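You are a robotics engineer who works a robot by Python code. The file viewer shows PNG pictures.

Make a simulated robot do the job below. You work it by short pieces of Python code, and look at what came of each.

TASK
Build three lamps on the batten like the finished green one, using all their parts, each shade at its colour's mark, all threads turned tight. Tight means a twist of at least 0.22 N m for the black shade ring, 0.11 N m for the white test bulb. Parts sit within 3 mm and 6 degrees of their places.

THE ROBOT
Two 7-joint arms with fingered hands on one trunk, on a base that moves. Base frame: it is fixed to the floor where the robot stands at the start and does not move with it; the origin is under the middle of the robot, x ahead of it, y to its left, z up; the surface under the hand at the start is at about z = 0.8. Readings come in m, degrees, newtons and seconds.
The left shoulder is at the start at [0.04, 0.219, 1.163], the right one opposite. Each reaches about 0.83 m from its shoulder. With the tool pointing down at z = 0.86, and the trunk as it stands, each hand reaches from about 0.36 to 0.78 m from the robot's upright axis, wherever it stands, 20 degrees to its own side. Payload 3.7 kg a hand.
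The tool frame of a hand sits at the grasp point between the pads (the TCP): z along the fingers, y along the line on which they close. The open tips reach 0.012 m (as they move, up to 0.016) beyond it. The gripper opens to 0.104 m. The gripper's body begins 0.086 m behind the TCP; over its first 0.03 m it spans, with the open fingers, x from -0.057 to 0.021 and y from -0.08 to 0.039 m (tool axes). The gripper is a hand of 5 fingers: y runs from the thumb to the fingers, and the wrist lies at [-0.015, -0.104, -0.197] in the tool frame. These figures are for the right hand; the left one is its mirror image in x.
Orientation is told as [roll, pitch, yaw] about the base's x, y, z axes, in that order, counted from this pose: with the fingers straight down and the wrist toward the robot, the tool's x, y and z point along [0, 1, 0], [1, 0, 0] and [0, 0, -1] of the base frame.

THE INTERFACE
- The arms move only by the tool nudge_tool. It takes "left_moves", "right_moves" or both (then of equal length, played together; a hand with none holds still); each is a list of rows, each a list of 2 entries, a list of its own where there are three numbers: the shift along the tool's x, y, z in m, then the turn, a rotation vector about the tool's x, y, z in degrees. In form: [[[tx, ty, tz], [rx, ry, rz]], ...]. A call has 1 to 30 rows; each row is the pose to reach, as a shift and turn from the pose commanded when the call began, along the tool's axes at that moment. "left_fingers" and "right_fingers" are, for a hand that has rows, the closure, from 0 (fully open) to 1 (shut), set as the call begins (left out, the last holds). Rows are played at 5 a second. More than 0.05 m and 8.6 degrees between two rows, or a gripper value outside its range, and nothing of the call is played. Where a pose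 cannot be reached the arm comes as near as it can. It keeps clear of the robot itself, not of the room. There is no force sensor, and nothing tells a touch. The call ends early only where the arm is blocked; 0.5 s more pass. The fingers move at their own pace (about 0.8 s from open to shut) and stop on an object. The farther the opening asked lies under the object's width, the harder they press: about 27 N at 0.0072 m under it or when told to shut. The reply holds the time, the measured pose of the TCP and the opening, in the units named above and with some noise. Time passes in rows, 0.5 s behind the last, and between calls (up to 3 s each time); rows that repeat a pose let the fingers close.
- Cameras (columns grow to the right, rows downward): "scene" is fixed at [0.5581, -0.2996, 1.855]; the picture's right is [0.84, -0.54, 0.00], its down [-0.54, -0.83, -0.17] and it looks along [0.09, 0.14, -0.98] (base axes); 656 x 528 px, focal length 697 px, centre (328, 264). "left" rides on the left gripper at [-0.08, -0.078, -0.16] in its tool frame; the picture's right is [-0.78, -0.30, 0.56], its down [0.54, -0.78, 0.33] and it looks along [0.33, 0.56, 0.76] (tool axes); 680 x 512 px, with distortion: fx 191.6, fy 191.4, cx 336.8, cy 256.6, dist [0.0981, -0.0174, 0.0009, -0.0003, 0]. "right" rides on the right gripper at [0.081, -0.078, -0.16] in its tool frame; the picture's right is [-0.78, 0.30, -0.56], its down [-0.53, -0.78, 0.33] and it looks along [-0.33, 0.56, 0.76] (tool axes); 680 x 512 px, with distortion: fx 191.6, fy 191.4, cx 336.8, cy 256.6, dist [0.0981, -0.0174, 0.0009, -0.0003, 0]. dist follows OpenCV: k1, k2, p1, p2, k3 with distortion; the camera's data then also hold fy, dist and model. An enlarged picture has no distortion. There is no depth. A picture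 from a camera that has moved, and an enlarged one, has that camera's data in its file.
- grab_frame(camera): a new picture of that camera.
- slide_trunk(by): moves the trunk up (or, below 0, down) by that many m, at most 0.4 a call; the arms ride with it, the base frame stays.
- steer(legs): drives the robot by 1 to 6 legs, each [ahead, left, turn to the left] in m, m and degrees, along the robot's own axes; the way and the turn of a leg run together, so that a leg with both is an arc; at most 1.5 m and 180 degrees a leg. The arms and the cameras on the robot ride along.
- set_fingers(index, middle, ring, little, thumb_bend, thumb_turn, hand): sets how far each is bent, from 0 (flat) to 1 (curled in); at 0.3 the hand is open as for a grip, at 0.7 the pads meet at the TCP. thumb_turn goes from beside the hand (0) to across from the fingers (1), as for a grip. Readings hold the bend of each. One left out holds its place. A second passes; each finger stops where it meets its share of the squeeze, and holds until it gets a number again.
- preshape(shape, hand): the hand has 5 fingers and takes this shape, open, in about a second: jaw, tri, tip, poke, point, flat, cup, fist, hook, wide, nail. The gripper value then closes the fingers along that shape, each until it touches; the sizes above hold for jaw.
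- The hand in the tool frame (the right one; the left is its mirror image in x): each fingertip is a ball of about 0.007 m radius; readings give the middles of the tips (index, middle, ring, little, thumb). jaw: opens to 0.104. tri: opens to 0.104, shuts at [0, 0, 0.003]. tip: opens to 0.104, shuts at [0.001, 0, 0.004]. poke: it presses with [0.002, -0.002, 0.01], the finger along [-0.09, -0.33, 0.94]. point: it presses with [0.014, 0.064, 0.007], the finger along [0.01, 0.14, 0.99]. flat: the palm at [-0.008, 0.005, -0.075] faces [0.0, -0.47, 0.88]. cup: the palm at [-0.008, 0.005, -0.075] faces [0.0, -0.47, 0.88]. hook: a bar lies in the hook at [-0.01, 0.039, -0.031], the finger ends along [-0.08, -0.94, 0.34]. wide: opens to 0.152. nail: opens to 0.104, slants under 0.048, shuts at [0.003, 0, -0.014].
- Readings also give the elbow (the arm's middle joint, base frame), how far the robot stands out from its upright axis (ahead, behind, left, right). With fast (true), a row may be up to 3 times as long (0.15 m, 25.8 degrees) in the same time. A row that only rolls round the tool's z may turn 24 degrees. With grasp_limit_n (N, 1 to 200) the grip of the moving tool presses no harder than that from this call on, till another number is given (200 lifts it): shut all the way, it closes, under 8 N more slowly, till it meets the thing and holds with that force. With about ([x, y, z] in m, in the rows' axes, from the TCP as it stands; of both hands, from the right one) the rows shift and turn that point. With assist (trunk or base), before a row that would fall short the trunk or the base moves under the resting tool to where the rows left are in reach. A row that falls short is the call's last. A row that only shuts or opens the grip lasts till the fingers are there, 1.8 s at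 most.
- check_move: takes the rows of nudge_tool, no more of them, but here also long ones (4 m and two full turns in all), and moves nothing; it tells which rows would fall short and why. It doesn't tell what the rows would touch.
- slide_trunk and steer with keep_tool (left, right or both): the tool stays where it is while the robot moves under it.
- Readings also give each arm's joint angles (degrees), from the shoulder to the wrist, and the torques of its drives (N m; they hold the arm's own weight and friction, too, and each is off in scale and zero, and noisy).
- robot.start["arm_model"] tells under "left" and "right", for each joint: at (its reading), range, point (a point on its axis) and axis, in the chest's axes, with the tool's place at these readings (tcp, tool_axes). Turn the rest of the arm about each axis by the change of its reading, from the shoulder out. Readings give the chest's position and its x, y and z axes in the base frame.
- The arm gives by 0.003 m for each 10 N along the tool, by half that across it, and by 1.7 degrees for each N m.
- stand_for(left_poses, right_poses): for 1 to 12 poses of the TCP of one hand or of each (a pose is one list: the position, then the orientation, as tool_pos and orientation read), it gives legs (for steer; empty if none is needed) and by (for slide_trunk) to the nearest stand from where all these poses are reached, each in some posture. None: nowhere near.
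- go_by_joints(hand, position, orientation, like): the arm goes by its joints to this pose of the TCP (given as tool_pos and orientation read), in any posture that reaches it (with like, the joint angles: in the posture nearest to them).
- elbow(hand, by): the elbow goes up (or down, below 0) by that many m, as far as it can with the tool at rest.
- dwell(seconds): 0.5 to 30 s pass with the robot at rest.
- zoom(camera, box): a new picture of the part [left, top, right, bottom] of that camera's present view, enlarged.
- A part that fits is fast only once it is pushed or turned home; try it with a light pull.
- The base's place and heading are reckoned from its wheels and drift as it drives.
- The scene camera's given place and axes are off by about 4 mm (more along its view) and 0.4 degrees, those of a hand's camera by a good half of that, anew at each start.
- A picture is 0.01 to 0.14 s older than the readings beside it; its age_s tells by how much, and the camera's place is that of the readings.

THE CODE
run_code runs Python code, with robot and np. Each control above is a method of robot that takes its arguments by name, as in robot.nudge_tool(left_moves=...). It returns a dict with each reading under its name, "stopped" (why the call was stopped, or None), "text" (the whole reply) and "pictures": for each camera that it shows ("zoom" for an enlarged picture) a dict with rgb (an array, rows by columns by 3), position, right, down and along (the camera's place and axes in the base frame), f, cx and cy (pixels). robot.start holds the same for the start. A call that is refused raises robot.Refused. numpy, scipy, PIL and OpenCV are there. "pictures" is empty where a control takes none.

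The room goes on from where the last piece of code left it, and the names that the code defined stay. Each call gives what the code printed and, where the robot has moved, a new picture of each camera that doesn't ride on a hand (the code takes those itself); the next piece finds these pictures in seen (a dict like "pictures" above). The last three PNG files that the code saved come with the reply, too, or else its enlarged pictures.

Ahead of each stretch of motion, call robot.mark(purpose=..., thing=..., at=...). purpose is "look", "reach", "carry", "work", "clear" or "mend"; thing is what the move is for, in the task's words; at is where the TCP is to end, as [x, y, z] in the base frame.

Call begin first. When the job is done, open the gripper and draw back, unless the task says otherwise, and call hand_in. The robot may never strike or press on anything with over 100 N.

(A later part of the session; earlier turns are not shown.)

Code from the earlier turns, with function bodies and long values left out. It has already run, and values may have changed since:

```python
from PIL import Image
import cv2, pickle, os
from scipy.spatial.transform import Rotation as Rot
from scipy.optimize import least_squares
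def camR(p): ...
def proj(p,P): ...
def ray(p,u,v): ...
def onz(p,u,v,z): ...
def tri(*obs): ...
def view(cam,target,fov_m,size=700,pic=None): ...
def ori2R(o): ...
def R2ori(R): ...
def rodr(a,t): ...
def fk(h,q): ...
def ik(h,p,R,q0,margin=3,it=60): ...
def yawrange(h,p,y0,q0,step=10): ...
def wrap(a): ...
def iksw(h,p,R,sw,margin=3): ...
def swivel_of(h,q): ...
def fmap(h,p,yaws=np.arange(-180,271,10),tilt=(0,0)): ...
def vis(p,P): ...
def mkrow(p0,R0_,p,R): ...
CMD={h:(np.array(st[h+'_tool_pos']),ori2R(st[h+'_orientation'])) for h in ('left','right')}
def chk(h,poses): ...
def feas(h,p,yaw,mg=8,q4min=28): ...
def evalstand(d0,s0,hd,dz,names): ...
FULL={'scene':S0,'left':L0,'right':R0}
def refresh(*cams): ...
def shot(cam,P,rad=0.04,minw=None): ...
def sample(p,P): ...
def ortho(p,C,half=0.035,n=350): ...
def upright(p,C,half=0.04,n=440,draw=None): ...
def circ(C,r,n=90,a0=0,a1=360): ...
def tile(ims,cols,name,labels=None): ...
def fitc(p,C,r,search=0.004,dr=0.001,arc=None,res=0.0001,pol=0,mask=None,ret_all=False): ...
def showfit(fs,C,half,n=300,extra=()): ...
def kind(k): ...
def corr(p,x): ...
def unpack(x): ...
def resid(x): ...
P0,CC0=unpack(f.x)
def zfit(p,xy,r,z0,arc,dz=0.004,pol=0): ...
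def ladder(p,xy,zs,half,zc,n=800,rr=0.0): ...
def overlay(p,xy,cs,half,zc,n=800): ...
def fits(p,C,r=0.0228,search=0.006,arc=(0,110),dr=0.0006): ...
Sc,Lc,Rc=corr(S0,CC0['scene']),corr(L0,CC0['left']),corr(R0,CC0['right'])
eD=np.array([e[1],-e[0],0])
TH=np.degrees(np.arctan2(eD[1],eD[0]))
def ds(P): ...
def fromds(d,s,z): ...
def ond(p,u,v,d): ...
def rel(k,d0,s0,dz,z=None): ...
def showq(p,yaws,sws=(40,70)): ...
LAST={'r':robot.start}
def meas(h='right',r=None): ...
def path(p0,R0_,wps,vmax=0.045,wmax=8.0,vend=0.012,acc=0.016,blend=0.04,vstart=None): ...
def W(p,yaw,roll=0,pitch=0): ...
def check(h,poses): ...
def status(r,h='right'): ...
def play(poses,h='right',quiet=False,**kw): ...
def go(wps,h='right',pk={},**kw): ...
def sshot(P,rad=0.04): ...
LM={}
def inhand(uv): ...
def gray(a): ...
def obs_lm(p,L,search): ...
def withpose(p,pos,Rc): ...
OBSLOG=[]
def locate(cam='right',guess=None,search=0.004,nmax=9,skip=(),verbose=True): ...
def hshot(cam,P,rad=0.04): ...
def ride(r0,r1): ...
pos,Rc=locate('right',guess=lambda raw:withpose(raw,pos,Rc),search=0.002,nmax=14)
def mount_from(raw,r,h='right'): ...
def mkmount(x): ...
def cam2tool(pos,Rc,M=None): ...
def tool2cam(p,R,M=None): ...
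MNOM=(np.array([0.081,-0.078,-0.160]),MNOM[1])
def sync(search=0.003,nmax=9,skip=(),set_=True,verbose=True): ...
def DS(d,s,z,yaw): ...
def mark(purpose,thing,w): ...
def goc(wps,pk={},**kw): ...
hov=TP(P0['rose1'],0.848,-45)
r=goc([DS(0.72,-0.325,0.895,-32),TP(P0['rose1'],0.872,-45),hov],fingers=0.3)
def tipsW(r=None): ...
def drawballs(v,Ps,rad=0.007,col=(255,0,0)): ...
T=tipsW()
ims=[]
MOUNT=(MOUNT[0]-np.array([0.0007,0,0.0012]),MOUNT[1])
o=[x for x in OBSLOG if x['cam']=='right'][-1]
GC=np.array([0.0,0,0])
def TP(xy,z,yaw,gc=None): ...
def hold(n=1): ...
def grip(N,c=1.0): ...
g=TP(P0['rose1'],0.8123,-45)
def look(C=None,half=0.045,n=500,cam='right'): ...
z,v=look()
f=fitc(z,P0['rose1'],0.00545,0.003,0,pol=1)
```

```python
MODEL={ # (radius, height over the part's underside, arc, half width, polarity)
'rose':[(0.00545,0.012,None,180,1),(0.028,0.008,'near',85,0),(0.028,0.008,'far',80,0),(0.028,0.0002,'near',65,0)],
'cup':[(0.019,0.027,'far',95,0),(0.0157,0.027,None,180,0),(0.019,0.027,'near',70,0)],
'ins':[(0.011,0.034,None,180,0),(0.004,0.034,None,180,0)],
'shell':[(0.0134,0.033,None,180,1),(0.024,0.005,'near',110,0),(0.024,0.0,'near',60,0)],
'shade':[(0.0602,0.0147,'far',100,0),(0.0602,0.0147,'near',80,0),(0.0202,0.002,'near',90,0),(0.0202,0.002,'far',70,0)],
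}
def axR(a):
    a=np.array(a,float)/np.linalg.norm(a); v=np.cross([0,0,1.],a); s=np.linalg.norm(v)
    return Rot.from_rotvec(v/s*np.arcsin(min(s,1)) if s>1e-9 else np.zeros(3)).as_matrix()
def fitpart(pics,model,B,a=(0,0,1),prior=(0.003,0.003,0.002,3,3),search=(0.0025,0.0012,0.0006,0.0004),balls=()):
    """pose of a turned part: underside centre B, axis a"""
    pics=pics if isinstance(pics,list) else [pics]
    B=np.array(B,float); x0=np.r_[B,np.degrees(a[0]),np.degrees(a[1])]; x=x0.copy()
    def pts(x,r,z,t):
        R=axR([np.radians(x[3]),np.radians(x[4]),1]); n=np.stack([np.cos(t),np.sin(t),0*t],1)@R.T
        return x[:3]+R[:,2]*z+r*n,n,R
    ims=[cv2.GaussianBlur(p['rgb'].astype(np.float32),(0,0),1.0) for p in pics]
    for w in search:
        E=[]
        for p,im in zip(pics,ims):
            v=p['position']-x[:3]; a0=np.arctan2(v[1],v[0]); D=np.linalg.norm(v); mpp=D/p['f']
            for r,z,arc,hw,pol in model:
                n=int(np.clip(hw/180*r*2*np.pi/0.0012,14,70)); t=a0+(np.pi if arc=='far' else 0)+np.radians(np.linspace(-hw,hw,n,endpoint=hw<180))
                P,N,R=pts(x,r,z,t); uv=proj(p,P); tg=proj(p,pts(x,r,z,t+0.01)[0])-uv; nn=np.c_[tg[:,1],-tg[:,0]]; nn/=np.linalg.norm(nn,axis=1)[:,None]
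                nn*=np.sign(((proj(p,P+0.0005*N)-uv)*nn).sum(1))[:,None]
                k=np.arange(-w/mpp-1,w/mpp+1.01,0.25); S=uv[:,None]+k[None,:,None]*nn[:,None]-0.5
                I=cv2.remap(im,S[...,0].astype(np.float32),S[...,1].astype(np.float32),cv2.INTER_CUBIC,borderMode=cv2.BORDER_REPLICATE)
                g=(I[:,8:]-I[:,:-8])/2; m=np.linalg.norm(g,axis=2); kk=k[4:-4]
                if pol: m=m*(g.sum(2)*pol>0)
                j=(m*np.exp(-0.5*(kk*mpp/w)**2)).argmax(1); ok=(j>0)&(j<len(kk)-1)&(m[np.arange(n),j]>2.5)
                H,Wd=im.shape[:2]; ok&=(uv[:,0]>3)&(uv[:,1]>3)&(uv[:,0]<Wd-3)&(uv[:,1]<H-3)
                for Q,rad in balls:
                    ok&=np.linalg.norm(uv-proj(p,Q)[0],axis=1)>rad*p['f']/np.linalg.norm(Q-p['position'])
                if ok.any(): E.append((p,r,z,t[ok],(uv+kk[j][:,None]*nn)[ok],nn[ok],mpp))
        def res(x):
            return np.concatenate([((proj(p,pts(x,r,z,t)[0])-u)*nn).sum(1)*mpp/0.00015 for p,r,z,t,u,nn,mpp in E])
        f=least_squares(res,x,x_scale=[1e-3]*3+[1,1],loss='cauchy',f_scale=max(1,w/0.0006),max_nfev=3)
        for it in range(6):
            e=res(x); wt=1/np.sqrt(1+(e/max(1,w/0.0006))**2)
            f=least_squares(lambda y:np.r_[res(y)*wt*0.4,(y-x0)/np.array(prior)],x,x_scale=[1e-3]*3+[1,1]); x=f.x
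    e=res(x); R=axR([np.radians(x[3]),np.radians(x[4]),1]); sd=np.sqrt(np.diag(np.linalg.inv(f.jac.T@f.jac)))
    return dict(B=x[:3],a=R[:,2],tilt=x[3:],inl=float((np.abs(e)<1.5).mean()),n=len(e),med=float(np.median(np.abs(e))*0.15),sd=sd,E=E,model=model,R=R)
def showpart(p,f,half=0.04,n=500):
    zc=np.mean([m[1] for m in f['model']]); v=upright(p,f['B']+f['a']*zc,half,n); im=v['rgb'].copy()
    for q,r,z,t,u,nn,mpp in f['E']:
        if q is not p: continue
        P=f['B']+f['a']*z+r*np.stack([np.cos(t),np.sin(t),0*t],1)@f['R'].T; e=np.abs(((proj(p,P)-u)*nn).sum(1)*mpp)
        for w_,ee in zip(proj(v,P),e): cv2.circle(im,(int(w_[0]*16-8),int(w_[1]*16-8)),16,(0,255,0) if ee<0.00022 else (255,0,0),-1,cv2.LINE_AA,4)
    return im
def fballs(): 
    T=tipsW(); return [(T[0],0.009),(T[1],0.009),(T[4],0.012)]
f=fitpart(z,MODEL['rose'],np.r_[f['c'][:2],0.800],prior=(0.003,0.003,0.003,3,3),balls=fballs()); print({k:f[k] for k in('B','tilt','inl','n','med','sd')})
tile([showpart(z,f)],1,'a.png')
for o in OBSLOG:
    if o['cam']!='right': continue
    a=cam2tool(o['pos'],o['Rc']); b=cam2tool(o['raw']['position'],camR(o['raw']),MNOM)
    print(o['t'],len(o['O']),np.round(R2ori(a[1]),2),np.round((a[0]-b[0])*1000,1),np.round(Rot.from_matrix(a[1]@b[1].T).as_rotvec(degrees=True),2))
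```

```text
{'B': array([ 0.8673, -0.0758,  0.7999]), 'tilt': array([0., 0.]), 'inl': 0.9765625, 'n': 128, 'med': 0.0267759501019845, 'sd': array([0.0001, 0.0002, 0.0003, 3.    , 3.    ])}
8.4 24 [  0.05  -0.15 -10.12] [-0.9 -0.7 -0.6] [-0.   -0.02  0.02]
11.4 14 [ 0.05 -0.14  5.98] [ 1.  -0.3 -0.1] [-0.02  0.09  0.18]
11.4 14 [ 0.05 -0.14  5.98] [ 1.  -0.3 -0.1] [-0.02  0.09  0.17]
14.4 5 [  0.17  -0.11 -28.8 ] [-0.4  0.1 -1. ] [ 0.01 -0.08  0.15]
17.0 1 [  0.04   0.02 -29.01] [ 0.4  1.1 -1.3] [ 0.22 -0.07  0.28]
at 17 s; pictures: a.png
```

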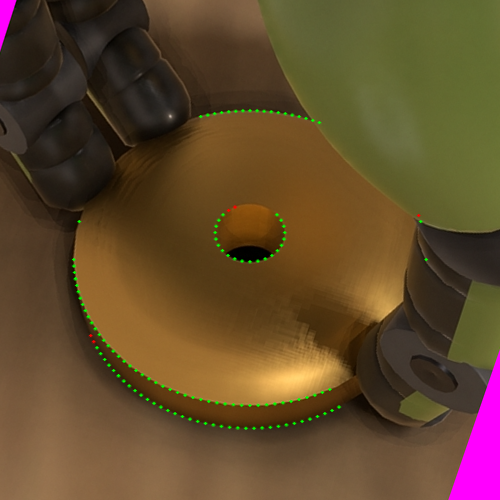

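```python
def axR(a):
    a=np.array(a,float)/np.linalg.norm(a); return Rot.from_rotvec([-a[1],a[0],0]).as_matrix()
PREF=np.array([0.75,-0.2,0.88]); OFF=dict(t=np.array([0.0003,-0.0001,-0.0005]),r=np.radians([0,0,0.16]),since=11)
def rawtool(raw):
    p,R=cam2tool(raw['position'],camR(raw),MNOM); Q=Rot.from_rotvec(OFF['r']).as_matrix()
    return PREF+Q@(p-PREF)+OFF['t'],Q@R
import inspect
def locate(cam='right',guess=None,search=0.004,nmax=9,skip=(),verbose=True,prior=None):
    refresh(cam); raw=FULL[cam]
    g=guess(raw) if guess else corr(raw,CC0[cam]); FULL[cam]=g
    pos,Rc=g['position'],camR(g); cand=[]; prior=prior or (search/1.5,0.006)
    for k,L in LM.items():
        if k in skip or not vis(g,L['P']): continue
        uv=proj(g,L['P']+np.array([[0,0,0],[1,0,0],[-1,0,0],[0,1,0],[0,-1,0]])*L['r']*0.8)
        if uv.min()<4 or uv[:,0].max()>676 or uv[:,1].max()>508: continue
        u2=uv.copy()
        if cam=='left': u2[:,0]=680-u2[:,0]
        if inhand(u2): continue
        v=L['P']-pos; D=np.linalg.norm(v)
        if L['t']!='s' and -v[2]/D<0.35: continue
        cand.append((D+(0.15 if L.get('weak') else 0),k))
    O=[]
    for D,k in sorted(cand):
        if len(O)>=nmax: break
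        L=LM[k]; z=shot(cam,L['P'],L['r']+search+0.004); uv=obs_lm(withpose(z,pos,Rc),L,search)
        if uv is not None: O.append((k,{a:b for a,b in z.items() if a!='rgb'},uv,L['P'].copy()))
    def res(x):
        out=[]
        for k,z,uv,P in O:
            q=corr(withpose(z,pos,Rc),x); D=np.linalg.norm(P-pos); out+=list((proj(q,P)[0]-uv)*D/z['f']/(0.00008+0.0002*D))
        return np.r_[out,x[:3]/prior[0],x[3:]/prior[1]]
    for it in range(5):
        f=least_squares(res,np.zeros(6),loss='soft_l1',f_scale=1.5,x_scale=1e-3); e=np.linalg.norm(res(f.x)[:-6].reshape(-1,2),axis=1)
        if len(e) and e.max()>4 and it<4: O.pop(int(e.argmax()))
        else: break
    q=corr(g,f.x); FULL[cam]=q; sd=np.sqrt(np.diag(np.linalg.inv(f.jac.T@f.jac)))
    OBSLOG.append(dict(cam=cam,raw={a:b for a,b in raw.items() if a!='rgb'},O=O,pos=q['position'],Rc=camR(q),t=LAST['r']['time'],cmd=CMD[cam],sd=sd))
    if verbose: print('locate',cam,' '.join('%s:%.1f'%(o[0],x) for o,x in zip(O,e)),'shift',np.round(f.x[:3]*1000,1),np.round(np.degrees(f.x[3:]),2),'sd',np.round(sd[:3].max()*1000,2))
    return q['position'],camR(q)
TRUE={}
def sync(search=0.003,nmax=8,skip=(),set_=True,verbose=True):
    pos,Rc=locate('right',guess=lambda raw:withpose(raw,*tool2cam(*rawtool(raw))),search=search,nmax=nmax,skip=skip,verbose=verbose,prior=(0.0009,np.radians(0.12)))
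    p,R=cam2tool(pos,Rc); c=CMD['right']; OBSLOG[-1]['meas']=meas(); TRUE['p']=(p,R)
    print('true',p,np.round(R2ori(R),2),'minus cmd mm',np.round((p-c[0])*1000,2),'deg',np.round(Rot.from_matrix(R@c[1].T).as_rotvec(degrees=True),2))
    if set_: CMD['right']=(p,R)
    return p,R
def tipsW(r=None):
    r=r or LAST['r']; p,R=TRUE['p']; return p+np.array(r['right_fingertips'])@R.T
HELD={}
def seeheld(kd=None,B=None,prior=(0.003,0.003,0.002,3,3),half=None,store=True,search=(0.0025,0.0012,0.0006,0.0004)):
    p,R=TRUE['p']; kd=kd or HELD['kind']; a=np.array([0,0,1.])
    if B is None: B=p+R@HELD['B']; a=R@HELD['a']
    M=MODEL[kd]; half=half or max(m[0] for m in M)+0.016
    z=hshot('right',B+[0,0,np.mean([m[1] for m in M])],half); f=fitpart(z,M,B,a,prior=prior,balls=fballs(),search=search)
    Bt,at=R.T@(f['B']-p),R.T@f['a']
    print(kd,'B',f['B'],'tilt',np.round(f['tilt'],2),'| in tool mm',np.round(Bt*1000,2),'axis deg',np.round(np.degrees(at[:2]),2),'| inl %.2f n %d med %.3f'%(f['inl'],f['n'],f['med']),'sd',np.round(f['sd']*[1e3,1e3,1e3,1,1],2))
    if store: HELD.update(kind=kd,B=Bt,a=at)
    return showpart(z,f,half),f
def PP(xy,z,yaw,level=True):
    """tool pose that puts the held part's underside centre at xy,z, upright"""
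    R=ori2R([0,0,yaw+TH])
    if level: R=axR(R@HELD['a']).T@R
    return (np.r_[xy[:2],z]-R@HELD['B'],R)
sync(); im,f=seeheld('rose',np.array([0.8673,-0.0758,0.800]))
ST={i:P0['stud%d'%i][:2].copy() for i in (1,2,3)}
hov=PP(ST[1],0.853,-25)
mark('carry','brass rose for L1',hov)
up=(CMD['right'][0]+[0,0,0.045],CMD['right'][1])
goc([up,PP(ST[1]+0.03*eD[:2],0.866,-30),hov],pk=dict(vstart=0.008,vend=0.008))
sync(); im2,f=seeheld(); print('off stud mm',(f['B'][:2]-ST[1])*1000)
tile([im,im2,FULL['right']['rgb']],3,'a.png')
```

```text
locate right shellC:0.1 shift [-0.6 -0.2 -0.3] [ 0.   -0.03  0.01] sd 0.8
true [ 0.8694 -0.0768  0.8129] [ -0.17  -0.02 -29.13] minus cmd mm [-0.27 -0.09  0.72] deg [-0.19  0.07 -0.12]
rose B [ 0.8671 -0.076   0.8004] tilt [-0.34  0.23] | in tool mm [-0.44 -2.42 12.51] axis deg [-0.13 -0.39] | inl 0.94 n 129 med 0.036 sd [0.17 0.28 0.44 0.67 0.34]
t=19.4 right pos [ 0.7382 -0.0576  0.8654] ori [-0.2  0.7 -9.3] err mm [-0.7  1.2 -0.1] deg [-0.02  0.32 -0.28] open 0.0395 q [47.2, 33.3, -53.1, 107.0, 21.8, -99.8, 73.3] chest z 1.1633 
locate right lab1:0.9 shellC:0.3 shellB:0.5 shift [-0.4 -0.5  0.1] [ 0.02  0.01 -0.03] sd 0.38
true [ 0.739  -0.0582  0.8645] [-0.15  0.75 -9.22] minus cmd mm [ 0.07  0.53 -0.95] deg [ 0.04  0.36 -0.2 ]
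rose B [ 0.735  -0.0592  0.8497] tilt [-0.17 -0.66] | in tool mm [-1.54 -3.6  14.92] axis deg [-0.83 -0.81] | inl 0.80 n 64 med 0.082 sd [0.3  0.38 0.69 0.89 0.69]
off stud mm [-1.3866 -0.3511]
at 19 s; pictures: scene
```

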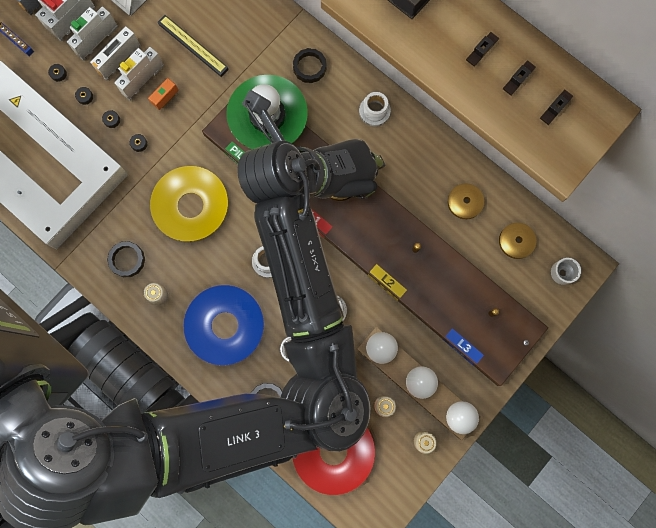

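View /workdir/runs/start0/a.png

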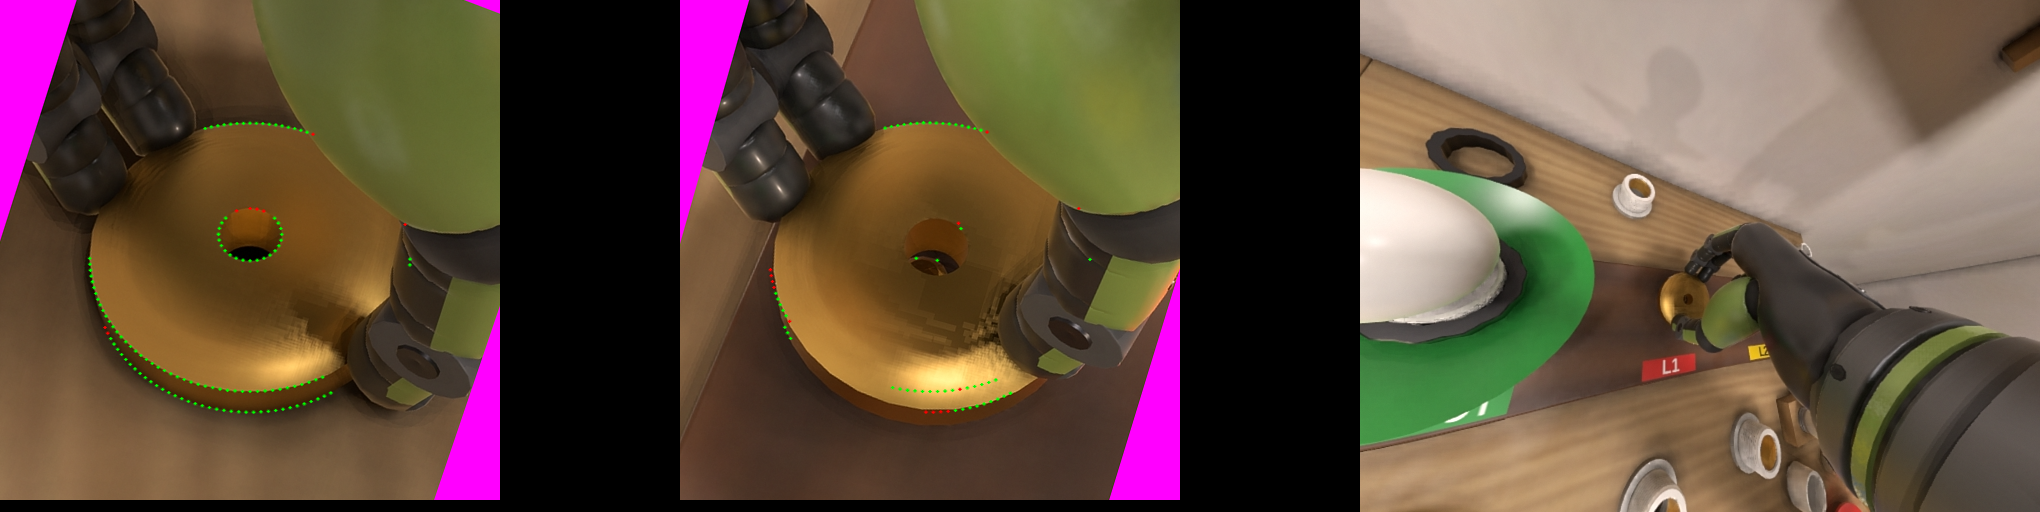

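```python
def tile(ims,cols,name,labels=None):
    h=max(i.shape[0] for i in ims); w=max(i.shape[1] for i in ims); rows=(len(ims)+cols-1)//cols
    T=np.zeros((rows*h,cols*w,3),np.uint8)
    for k,i in enumerate(ims):
        T[k//cols*h:k//cols*h+i.shape[0],k%cols*w:k%cols*w+i.shape[1]]=i
        if labels: cv2.putText(T,labels[k],(k%cols*w+4,k//cols*h+16),cv2.FONT_HERSHEY_SIMPLEX,0.5,(255,255,255),1,cv2.LINE_AA)
    I=Image.fromarray(T); I.thumbnail((1800,1800),Image.LANCZOS); I.save(name)
print(LAST['r']['right_fingertips'],LAST['r']['right_bend'])
locate('left',search=0.006)
C=np.r_[ST[1],0.85]
zr,vr=look(C,0.05,700); zl,vl=look(C,0.05,700,'left')
T=tipsW()[[0,1,4]]
tile([drawballs(vr,T),drawballs(vl,T)],2,'a.png')
```

```text
[[0.0094, 0.0264, 0.0034], [-0.0088, 0.0268, 0.0047], [-0.0244, -0.0036, -0.0657], [-0.0364, -0.0046, -0.0695], [0.0005, -0.0288, 0.0021]] [0.55, 0.55, 1.0, 1.0, 0.55, 1.0]
locate left insA:0.3 yellow:0.7 pbulb:0.3 labP:0.9 blue:0.5 shellA:0.3 lab1:0.3 cupA:0.5 lab2:0.6 shift [ 0.4 -3.6  0.3] [-0.13 -0.05 -0.13] sd 0.6
at 19 s; pictures: a.png
```

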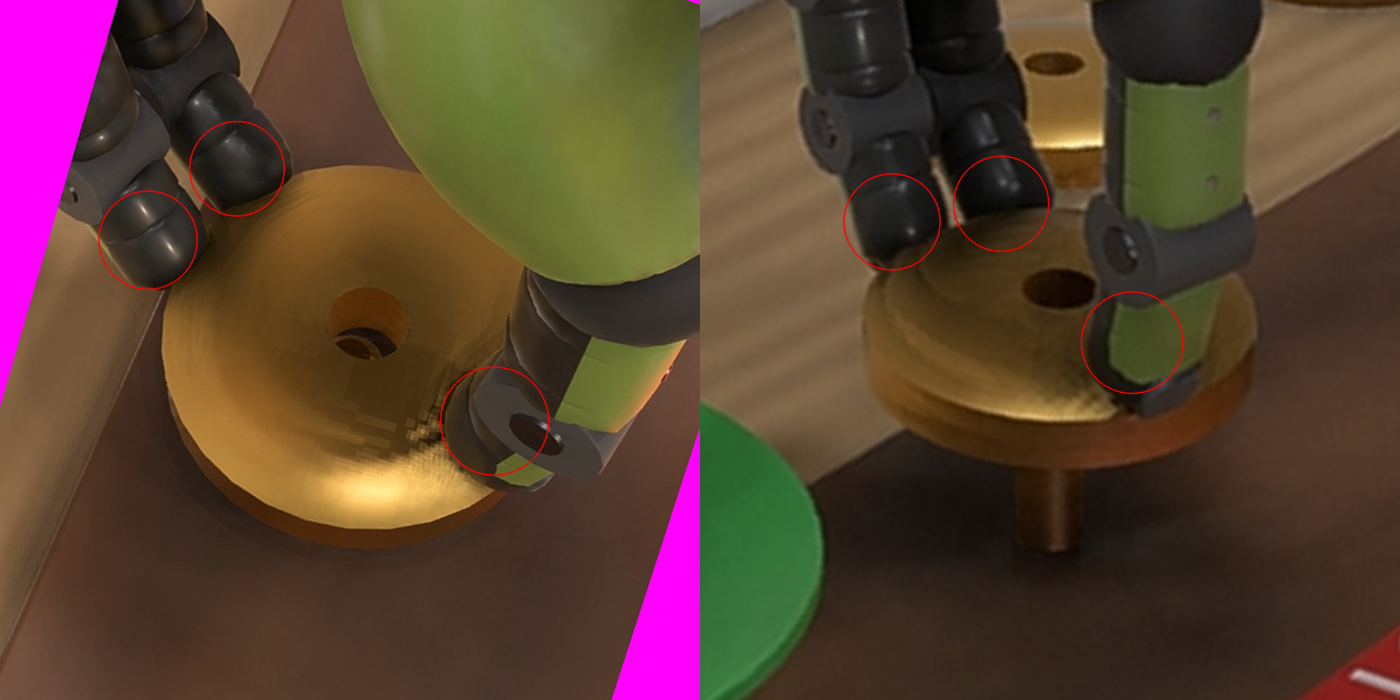

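```python
best=None
for z0 in (0.845,0.847,0.849):
  for dx in (-0.003,0):
    f=fitpart([zr,zl],MODEL['rose'],np.r_[ST[1]+[dx,0],z0],prior=(0.004,0.004,0.004,6,6),balls=fballs(),search=(0.003,0.002,0.0012,0.0007,0.0005))
    print(z0,dx,(f['B'][:2]-ST[1])*1000,f['B'][2],f['tilt'],f['inl'],f['n'],f['med'])
    if best is None or f['inl']*f['n']>best['inl']*best['n']: best=f
tile([showpart(zr,best,0.04,600),showpart(zl,best,0.04,600)],2,'a.png')
```

```text
0.845 -0.003 [-2.2674  0.121 ] 0.847951806665673 [-3.3422  1.4785] 0.8503649635036497 274 0.08794446706810885
0.845 0 [-0.4156 -0.8479] 0.8473669660058735 [-4.5745  1.528 ] 0.8333333333333334 240 0.08297673987916072
0.847 -0.003 [-2.2401  0.2607] 0.8492590867992378 [-5.832   2.8903] 0.959731543624161 298 0.010316582367292193
0.847 0 [-2.2463  0.2513] 0.8492224152356598 [-5.7385  2.8653] 0.959866220735786 299 0.012380515315506864
0.849 -0.003 [-2.2551  0.2652] 0.8493231556733734 [-5.8803  3.0012] 0.95 300 0.012853661472852478
0.849 0 [ 0.471  -2.0181] 0.8474848621667177 [-5.6369  3.0466] 0.8878504672897196 214 0.02410093878541109
at 19 s; pictures: a.png
```

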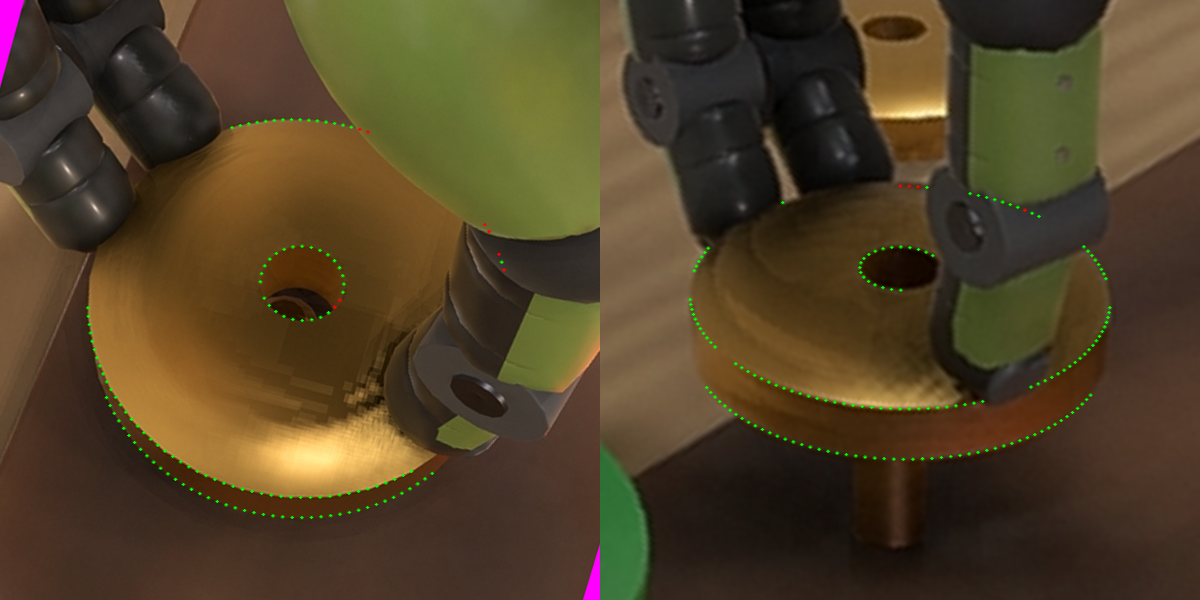

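```python
f=fitpart([zr,zl],MODEL['rose'],np.r_[ST[1]+[-0.00225,0.00026],0.8492],a=(-0.101,0.051,1),prior=(0.004,0.004,0.004,6,6),balls=fballs(),search=(0.0007,0.0005))
p,R=TRUE['p']; HELD.update(kind='rose',B=R.T@(f['B']-p),a=R.T@f['a']); print(HELD)
def PP(xy,z,yaw,level=True):
    R=ori2R([0,0,yaw+TH])
    if level:
        a=R@HELD['a']; v=np.cross(a,[0,0,1.]); s=np.linalg.norm(v); R=Rot.from_rotvec(v/max(s,1e-12)*np.arcsin(s)).as_matrix()@R
    return (np.r_[xy[:2],z]-R@HELD['B'],R)
rows=[PP(ST[1],z,-25) for z in (0.8495,0.8485,0.845,0.838,0.829,0.823,0.8205)]
print(check('right',rows))
mark('carry','brass rose for L1',rows[-1])
r=play(rows); print(r['right_fingertips']); sync()
C=np.r_[ST[1],0.828]
zr,vr=look(C,0.05,600); zl,vl=look(C,0.05,600,'left')
f=fitpart([zr,zl],MODEL['rose'],np.r_[ST[1],0.820],balls=fballs()); print((f['B'][:2]-ST[1])*1000,f['B'][2],f['tilt'],f['inl'],f['n'],f['med'])
tile([showpart(zr,f,0.045,600),showpart(zl,f,0.045,600)],2,'a.png')
```

```text
{'kind': 'rose', 'B': array([-0.0011, -0.0045,  0.0154]), 'a': array([ 0.031 , -0.1201, -0.9923])}
every row is in reach
t=21.3 right pos [ 0.743  -0.0582  0.8371] ori [ 1.7  6.7 -8.9] err mm [0.3 1.  1.8] deg [-0.12 -0.18  0.02] open 0.0395 q [45.0, 33.2, -50.7, 101.6, 26.3, -94.6, 70.8] chest z 1.1633 
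[[0.0094, 0.0264, 0.0034], [-0.0088, 0.0268, 0.0047], [-0.0244, -0.0036, -0.0657], [-0.0364, -0.0046, -0.0695], [0.0005, -0.0288, 0.0021]]
locate right lab1:0.8 shellC:0.5 shellB:0.3 rose3:0.3 cupC:0.1 shift [-0.9 -0.7  1.1] [-0.   -0.02 -0.06] sd 0.22
true [ 0.7433 -0.0589  0.8364] [ 1.76  6.57 -8.62] minus cmd mm [0.62 0.32 1.1 ] deg [-0.08 -0.31  0.29]
[0.7259 0.0838] 0.8213710020883257 [-0.5368 -0.0632] 0.9964788732394366 284 0.04332965010113676
at 21 s; pictures: scene, a.png
```

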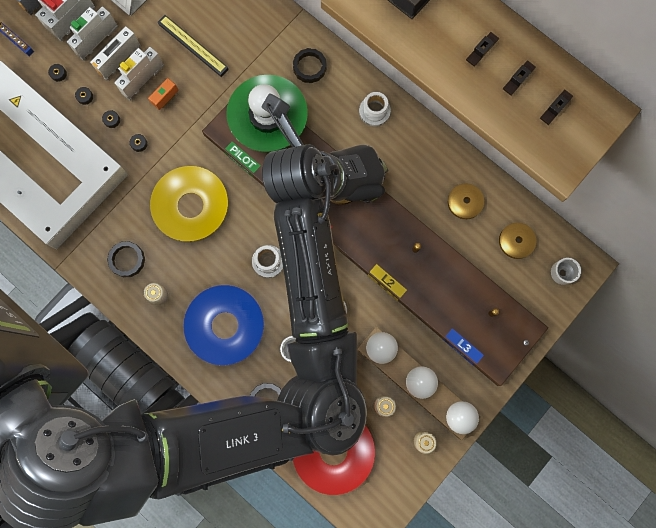

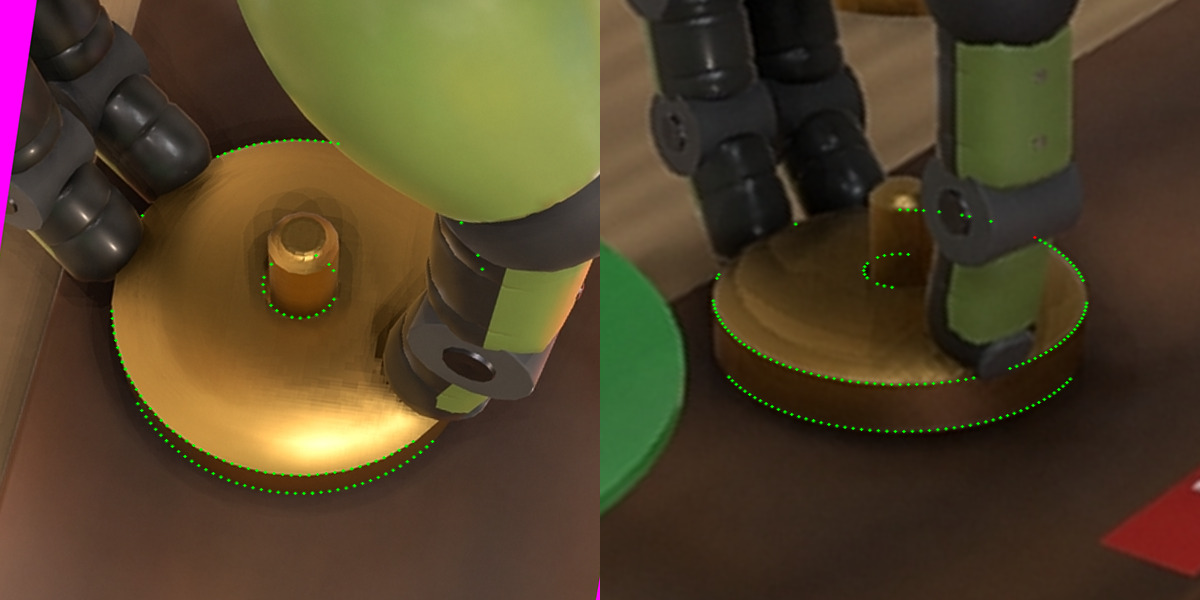

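```python
def dz(d,base=None): 
    p,R=base or CMD['right']; return (p+np.array([0,0,d]),R)
mark('work','brass rose on L1',dz(-0.004))
r=play([dz(-0.002),dz(-0.004)]); sync(set_=False)
zr,vr=look(C,0.05,600); f=fitpart([zr],MODEL['rose'],np.r_[ST[1],0.820],balls=fballs()); print((f['B'][:2]-ST[1])*1000,f['B'][2],f['tilt'],f['inl'],f['n'],f['med'])
LM.pop('stud1')
hov=TP(P0['rose2'],0.835,-45)
mark('clear','brass rose on L1',dz(0.03))
pl=hold(1)+path(*CMD['right'],[TP(ST[1],0.876,-26),TP(P0['rose2'],0.862,-45),hov],vend=0.008,blend=0.03)
print(len(pl),check('right',pl))
play(pl[:4],fingers=0.3,quiet=True) if False else None
mark('reach','brass rose for L2',hov)
r=play(pl,fingers=0.3); sync()
print(r['right_fingertips'])
zl,vl=look(np.r_[ST[1],0.83],0.05,500,'left'); zr,vr=look(P0['rose2'],0.05,500)
tile([vl['rgb'],vr['rgb']],2,'a.png')
```

```text
t=22.1 right pos [ 0.7436 -0.0596  0.8356] ori [ 1.7  6.7 -8.9] err mm [ 0.3 -0.7  3.2] deg [-0.04  0.13 -0.27] open 0.0389 q [44.8, 33.2, -50.7, 101.3, 26.2, -94.2, 70.7] chest z 1.1627 
locate right lab1:0.8 shellC:0.5 shellB:0.1 rose3:0.1 cupC:0.3 shift [-1.5 -0.3  0.4] [0.05 0.01 0.04] sd 0.21
true [ 0.7434 -0.0592  0.8341] [ 1.78  6.61 -8.65] minus cmd mm [ 0.07 -0.27  1.77] deg [ 0.03  0.04 -0.03]
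[ 0.6895 -0.067 ] 0.8191336703118773 [-0.4878 -0.0417] 0.9618320610687023 131 0.03236751646416023
10 every row is in reach
t=26.3 right pos [ 0.8883 -0.179   0.8345] ori [  0.    0.  -29.2] err mm [-1.1 -0.  -0.5] deg [ 0.    0.   -0.19] open 0.073 q [53.5, 33.1, -48.1, 70.2, 20.6, -82.6, 69.3] chest z 1.1635 
locate right rose2:0.2 stud2:0.2 shift [ 0.2 -0.5  0. ] [ 0.03 -0.   -0.07] sd 0.42
true [ 0.8895 -0.1794  0.8338] [  0.01   0.01 -29.14] minus cmd mm [ 0.13 -0.38 -1.24] deg [ 0.01  0.   -0.12]
[[0.0084, 0.0427, 0.0046], [-0.0096, 0.0438, 0.004], [-0.0253, -0.0074, -0.0546], [-0.0367, -0.0082, -0.0622], [-0.0004, -0.0438, 0.003]]
at 26 s; pictures: scene, a.png
```

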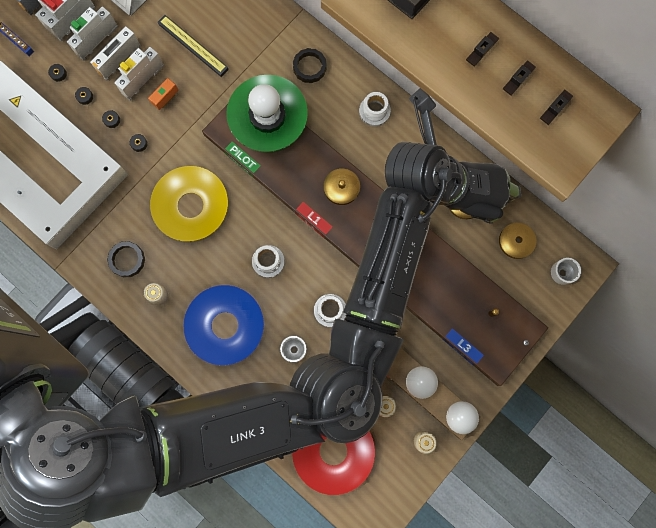

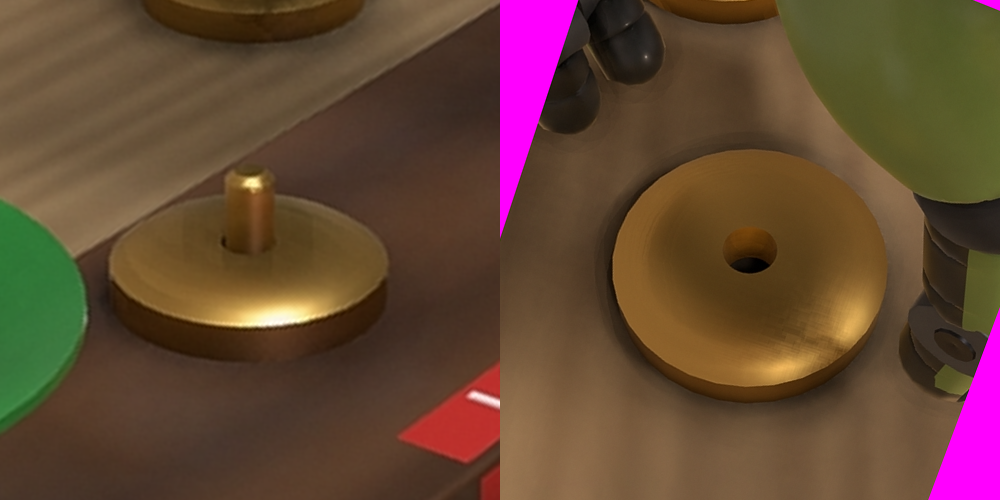

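```python
g=TP(P0['rose2'],0.8108,-45,gc=(0,-0.002))
mark('reach','brass rose for L2',g)
goc([g],pk=dict(vend=0.004,acc=0.008))
grip(9); LM.pop('rose2'); sync(set_=False)
im,f=seeheld('rose',np.r_[P0['rose2'][:2],0.800])
zl,vl=look(np.r_[P0['rose2'][:2],0.81],0.05,500,'left')
tile([im,vl['rgb']],2,'a.png')
```

```text
t=27.2 right pos [ 0.8889 -0.1813  0.8122] ori [ -0.1   0.  -29.2] err mm [-2.2 -1.3  1.4] deg [-0.09  0.05 -0.19] open 0.073 q [52.0, 32.2, -48.3, 67.6, 19.4, -79.6, 69.8] chest z 1.1635 
t=28.7 right pos [ 0.8889 -0.1812  0.8126] ori [  0.    0.  -29.2] err mm [-2.2 -1.2  1.8] deg [ 0.   -0.   -0.19] open 0.0482 q [52.0, 32.2, -48.3, 67.7, 19.4, -79.6, 69.9] chest z 1.1635 
[[0.008, 0.0304, 0.0041], [-0.0092, 0.0304, 0.0039], [-0.0257, -0.0072, -0.0575], [-0.0362, -0.0084, -0.0639], [-0.0005, -0.0326, 0.0027]] [0.52, 0.52, 0.96, 0.98, 0.51, 1.0]
locate right stud2:0.1 shift [-0.2 -0.5  0.4] [ 0.04 -0.01  0.  ] sd 0.77
true [ 0.8904 -0.181   0.8118] [  0.06  -0.13 -29.21] minus cmd mm [-0.73 -1.    1.04] deg [-0.01 -0.14 -0.19]
rose B [ 0.8889 -0.179   0.7997] tilt [-0.05 -0.1 ] | in tool mm [ 1.   -2.27 12.18] axis deg [-0.05  0.13] | inl 0.91 n 136 med 0.034 sd [0.14 0.27 0.42 0.55 0.33]
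at 29 s; pictures: scene, a.png
```

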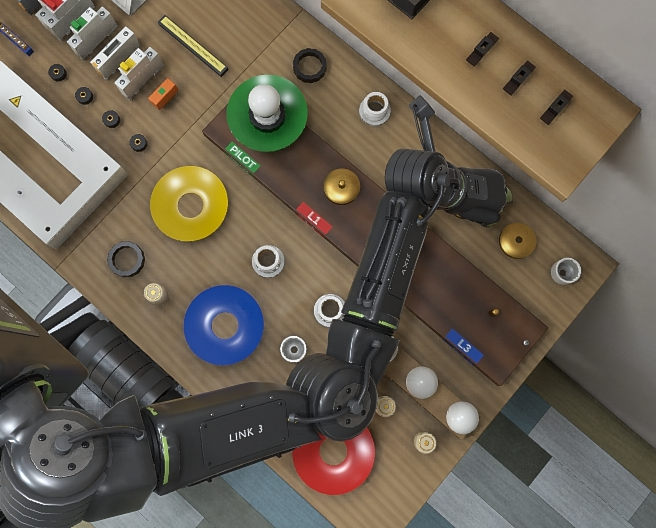

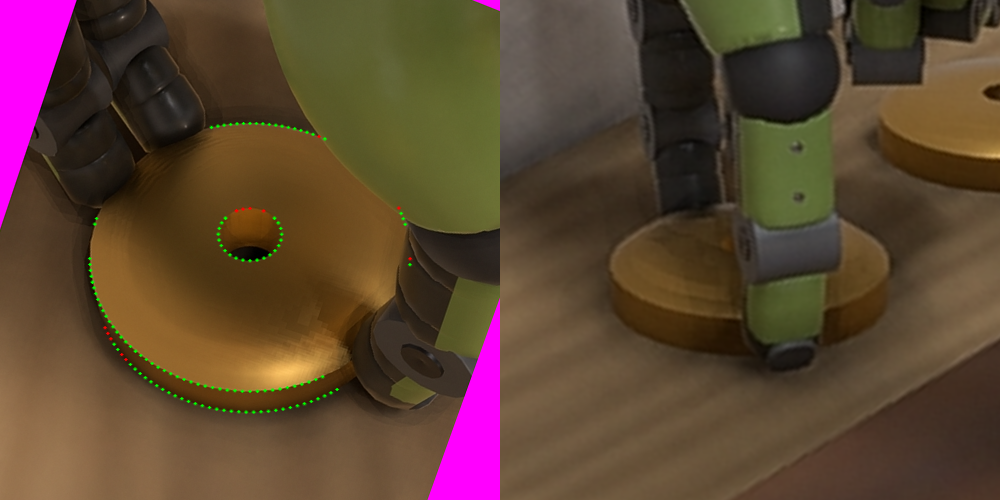

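```python
mark('carry','brass rose for L2',PP(ST[2],0.853,-30))
r=play([dz(0.004),dz(0.012)]); print(r['right_fingertips'],r['right_bend']); sync()
im,f=seeheld(prior=(0.003,0.003,0.003,5,5))
zl,vl=look(f['B']+[0,0,0.01],0.05,500,'left')
tile([im,vl['rgb']],2,'a.png')
```

```text
t=29.6 right pos [ 0.8882 -0.1799  0.824 ] ori [  0.    0.  -29.2] err mm [-2.9  0.1  1.2] deg [ 0.   -0.   -0.19] open 0.0474 q [52.6, 32.7, -47.8, 69.3, 19.9, -81.4, 69.4] chest z 1.1635 
[[0.0096, 0.0302, 0.0042], [-0.0092, 0.0304, 0.0039], [-0.025, -0.007, -0.0638], [-0.0357, -0.0073, -0.0684], [-0.0005, -0.0326, 0.0027]] [0.52, 0.53, 1.0, 1.0, 0.52, 1.0]
locate right stud2:0.1 shift [ 0.2 -0.4  0.3] [ 0.04  0.01 -0.01] sd 0.77
true [ 0.8889 -0.1814  0.8227] [  0.    -0.08 -29.18] minus cmd mm [-2.21 -1.5  -0.09] deg [-0.03 -0.07 -0.17]
rose B [ 0.8878 -0.1794  0.8103] tilt [-0.11  0.01] | in tool mm [ 1.27 -2.03 12.37] axis deg [-0.04 -0.02] | inl 0.95 n 128 med 0.036 sd [0.13 0.26 0.41 0.52 0.33]
at 30 s; pictures: scene, a.png
```

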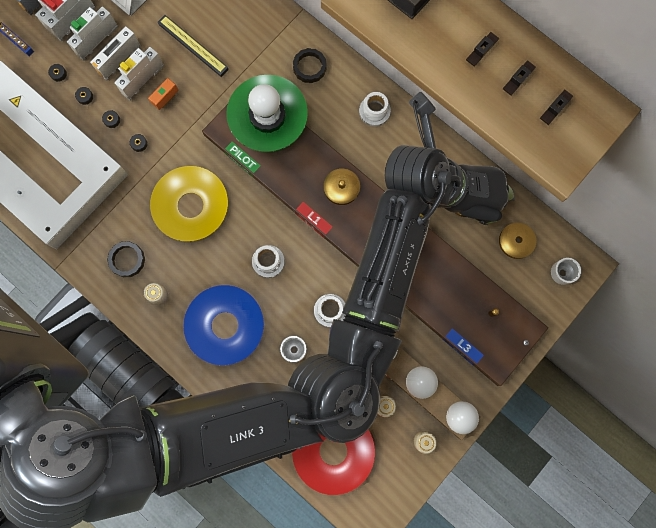

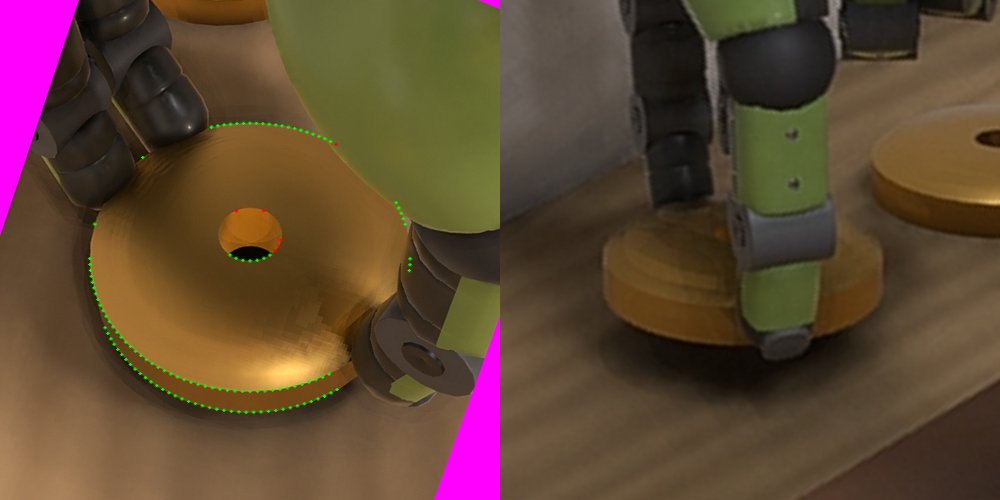

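```python
hov=PP(ST[2],0.853,-30)
mark('carry','brass rose for L2',hov)
goc([dz(0.04),PP(ST[2]+0.02*eD[:2],0.872,-32),PP(ST[2],0.868,-30),hov],pk=dict(vend=0.005,acc=0.012,blend=0.02))
print(LAST['r']['right_fingertips']); sync(); im,f=seeheld(); print('off stud mm',(f['B'][:2]-ST[2])*1000)
zl,vl=look(f['B']+[0,0,0.0],0.05,500,'left')
tile([im,vl['rgb']],2,'a.png')
```

```text
t=31.6 right pos [ 0.7785 -0.2011  0.8659] ori [  0.    0.2 -13.8] err mm [-0.2  1.6  0.5] deg [0.09 0.16 0.21] open 0.0469 q [40.5, 52.7, -43.3, 106.6, 30.2, -86.7, 67.1] chest z 1.1626 
[[0.0096, 0.0302, 0.0042], [-0.0092, 0.0304, 0.0039], [-0.0246, -0.005, -0.0651], [-0.0374, -0.0055, -0.0711], [-0.0005, -0.0326, 0.0027]]
locate right lab2:1.0 bulb1:0.6 shellC:0.1 rose3:0.7 shift [ 0.  -1.3 -0.1] [0.07 0.01 0.01] sd 0.28
true [ 0.7798 -0.2012  0.8655] [  0.02   0.23 -13.71] minus cmd mm [1.11 1.5  0.14] deg [0.11 0.19 0.3 ]
rose B [ 0.7781 -0.1993  0.8532] tilt [ 0.05 -0.11] | in tool mm [ 1.41 -2.08 12.28] axis deg [-0.07 -0.16] | inl 0.99 n 147 med 0.039 sd [0.15 0.21 0.36 0.45 0.34]
off stud mm [1.0545 1.6597]
at 32 s; pictures: scene, a.png
```

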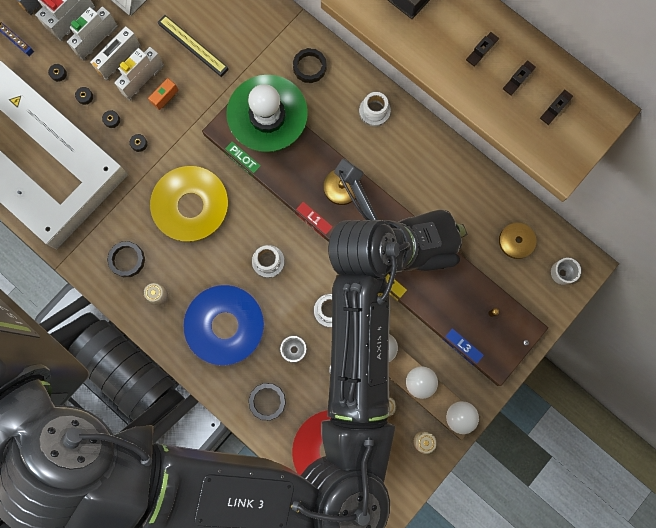

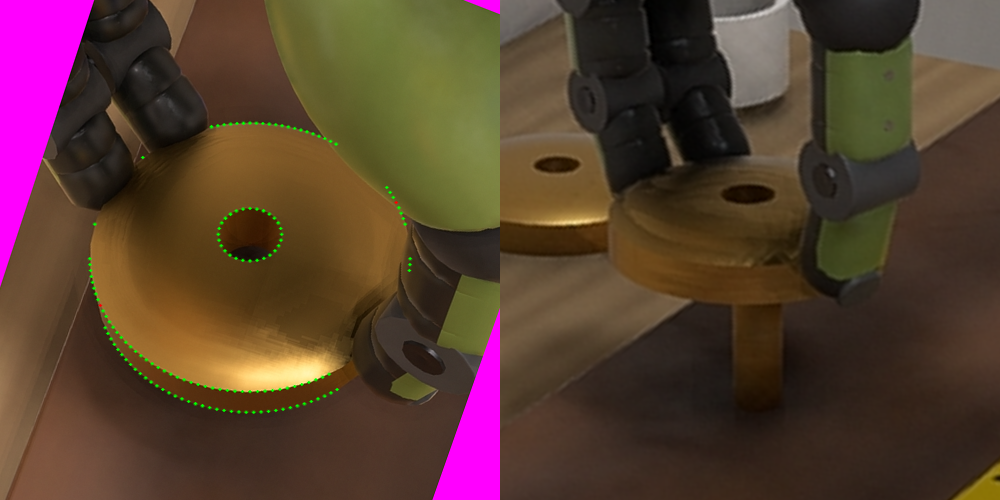

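```python
LM.pop('stud2')
rows=[PP(ST[2],z,-30) for z in (0.851,0.8485,0.845,0.838,0.829,0.823,0.820,0.8185)]
mark('carry','brass rose for L2',rows[-1])
r=play(rows); print(r['right_fingertips']); sync(set_=False); im,f=seeheld(store=False); print('off stud mm',(f['B'][:2]-ST[2])*1000)
zl,vl=look(f['B']+[0,0,0.0],0.05,500,'left')
tile([im,vl['rgb']],2,'a.png')
```

```text
t=33.4 right pos [ 0.7773 -0.203   0.8334] ori [ -0.2   0.1 -14.4] err mm [-1.4 -0.2  2.6] deg [-0.14 -0.02 -0.39] open 0.0471 q [37.1, 51.8, -44.4, 104.3, 27.0, -82.8, 68.6] chest z 1.1626 
[[0.0096, 0.0302, 0.0042], [-0.0092, 0.0304, 0.0039], [-0.0246, -0.005, -0.0651], [-0.0374, -0.0055, -0.0711], [-0.0005, -0.0326, 0.0027]]
locate right rose3:0.4 cupC:0.2 shift [-0.7 -1.4 -0.3] [ 0.12 -0.03 -0.03] sd 0.76
true [ 0.7787 -0.2035  0.8319] [ -0.01   0.2  -14.17] minus cmd mm [ 0.03 -0.63  1.09] deg [ 0.07  0.03 -0.15]
rose B [ 0.7772 -0.2016  0.8194] tilt [-0.25 -0.09] | in tool mm [ 1.45 -1.96 12.47] axis deg [-0.15 -0.42] | inl 0.89 n 148 med 0.047 sd [0.16 0.24 0.41 0.45 0.37]
off stud mm [ 0.145 -0.603]
at 33 s; pictures: scene, a.png
```

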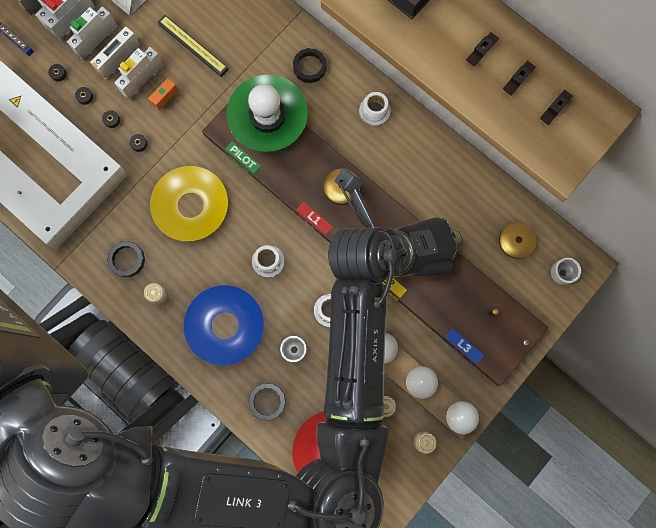

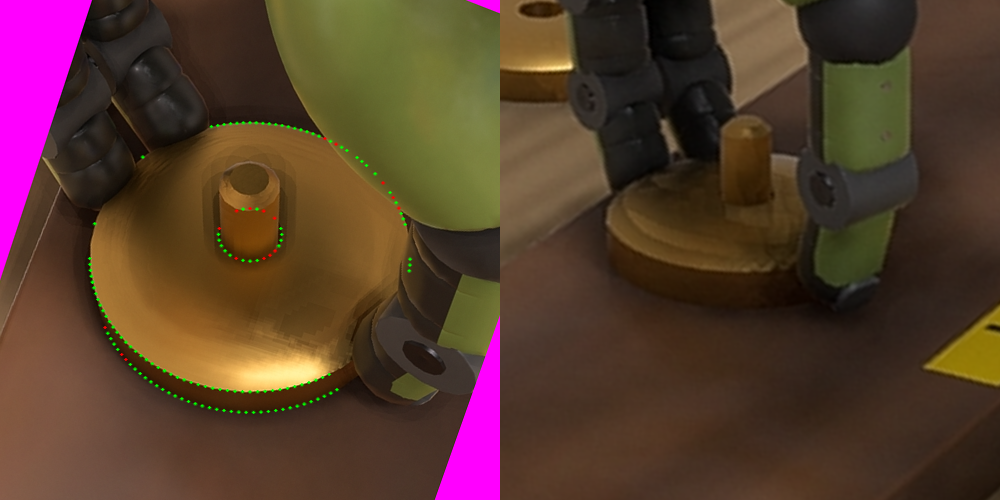

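```python
def release(thing,c,up,yawto=None):
    w=dz(up); mark('clear',thing,w)
    return play(hold(1)+path(*CMD['right'],[w],vstart=0.008,vend=0.016),fingers=c,quiet=True)
release('brass rose on L2',0.3,0.036)
hov=TP(P0['rose3'],0.83,-45,gc=(0,-0.002))
mark('reach','brass rose for L3',hov)
goc([TP(P0['rose3'],0.862,-45),hov],pk=dict(vend=0.006,acc=0.014,blend=0.03))
# refine label heights from the logged views
for k in ('labP','lab1','lab2','lab3','screwR'):
    ob=[(withpose(z,o['pos'],o['Rc']),*uv) for o in OBSLOG if len(o['O'])>=9 for kk,z,uv,P in o['O'] if kk==k]+[(Sc,*proj(Sc,LM[k]['P'])[0])]*3
    P,e=tri(*ob); print(k,(P-LM[k]['P'])*1000,e)
sync()
```

```text
t=38.7 right pos [ 0.9218 -0.2761  0.8325] ori [  0.2   0.  -29.4] err mm [-0.4 -1.4  2.5] deg [ 0.17 -0.1  -0.39] open 0.0724 q [53.8, 38.7, -43.3, 59.9, 24.9, -71.9, 58.0] chest z 1.1626 
labP [ 0.0073 -0.0294  0.1571] [0.0, 0.0, 0.0, 0.0, 0.1, 0.0, 0.0, 0.0]
lab1 [ 0.0015 -0.0265  0.1173] [0.0, 0.1, 0.0, 0.0, 0.1, 0.1, 0.0, 0.0, 0.0]
lab2 [ 0.0501 -0.0348 -0.0211] [0.1, 0.1, 0.1, 0.1, 0.1, 0.1, 0.1, 0.1]
lab3 [-0.0564  0.0103  0.2786] [0.0, 0.0, 0.0, 0.0]
screwR [-0.0163  0.002   0.0539] [0.0, 0.0, 0.0, 0.0]
locate right rose3:0.3 stud3:0.2 shift [-0.5 -0.9 -0.5] [ 0.02 -0.02 -0.03] sd 0.43
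true [ 0.923  -0.2759  0.8302] [  0.27   0.07 -29.16] minus cmd mm [ 0.77 -1.23  0.22] deg [ 0.27 -0.07 -0.14]
at 39 s; pictures: scene, 376_zoom.png, 377_zoom.png
```

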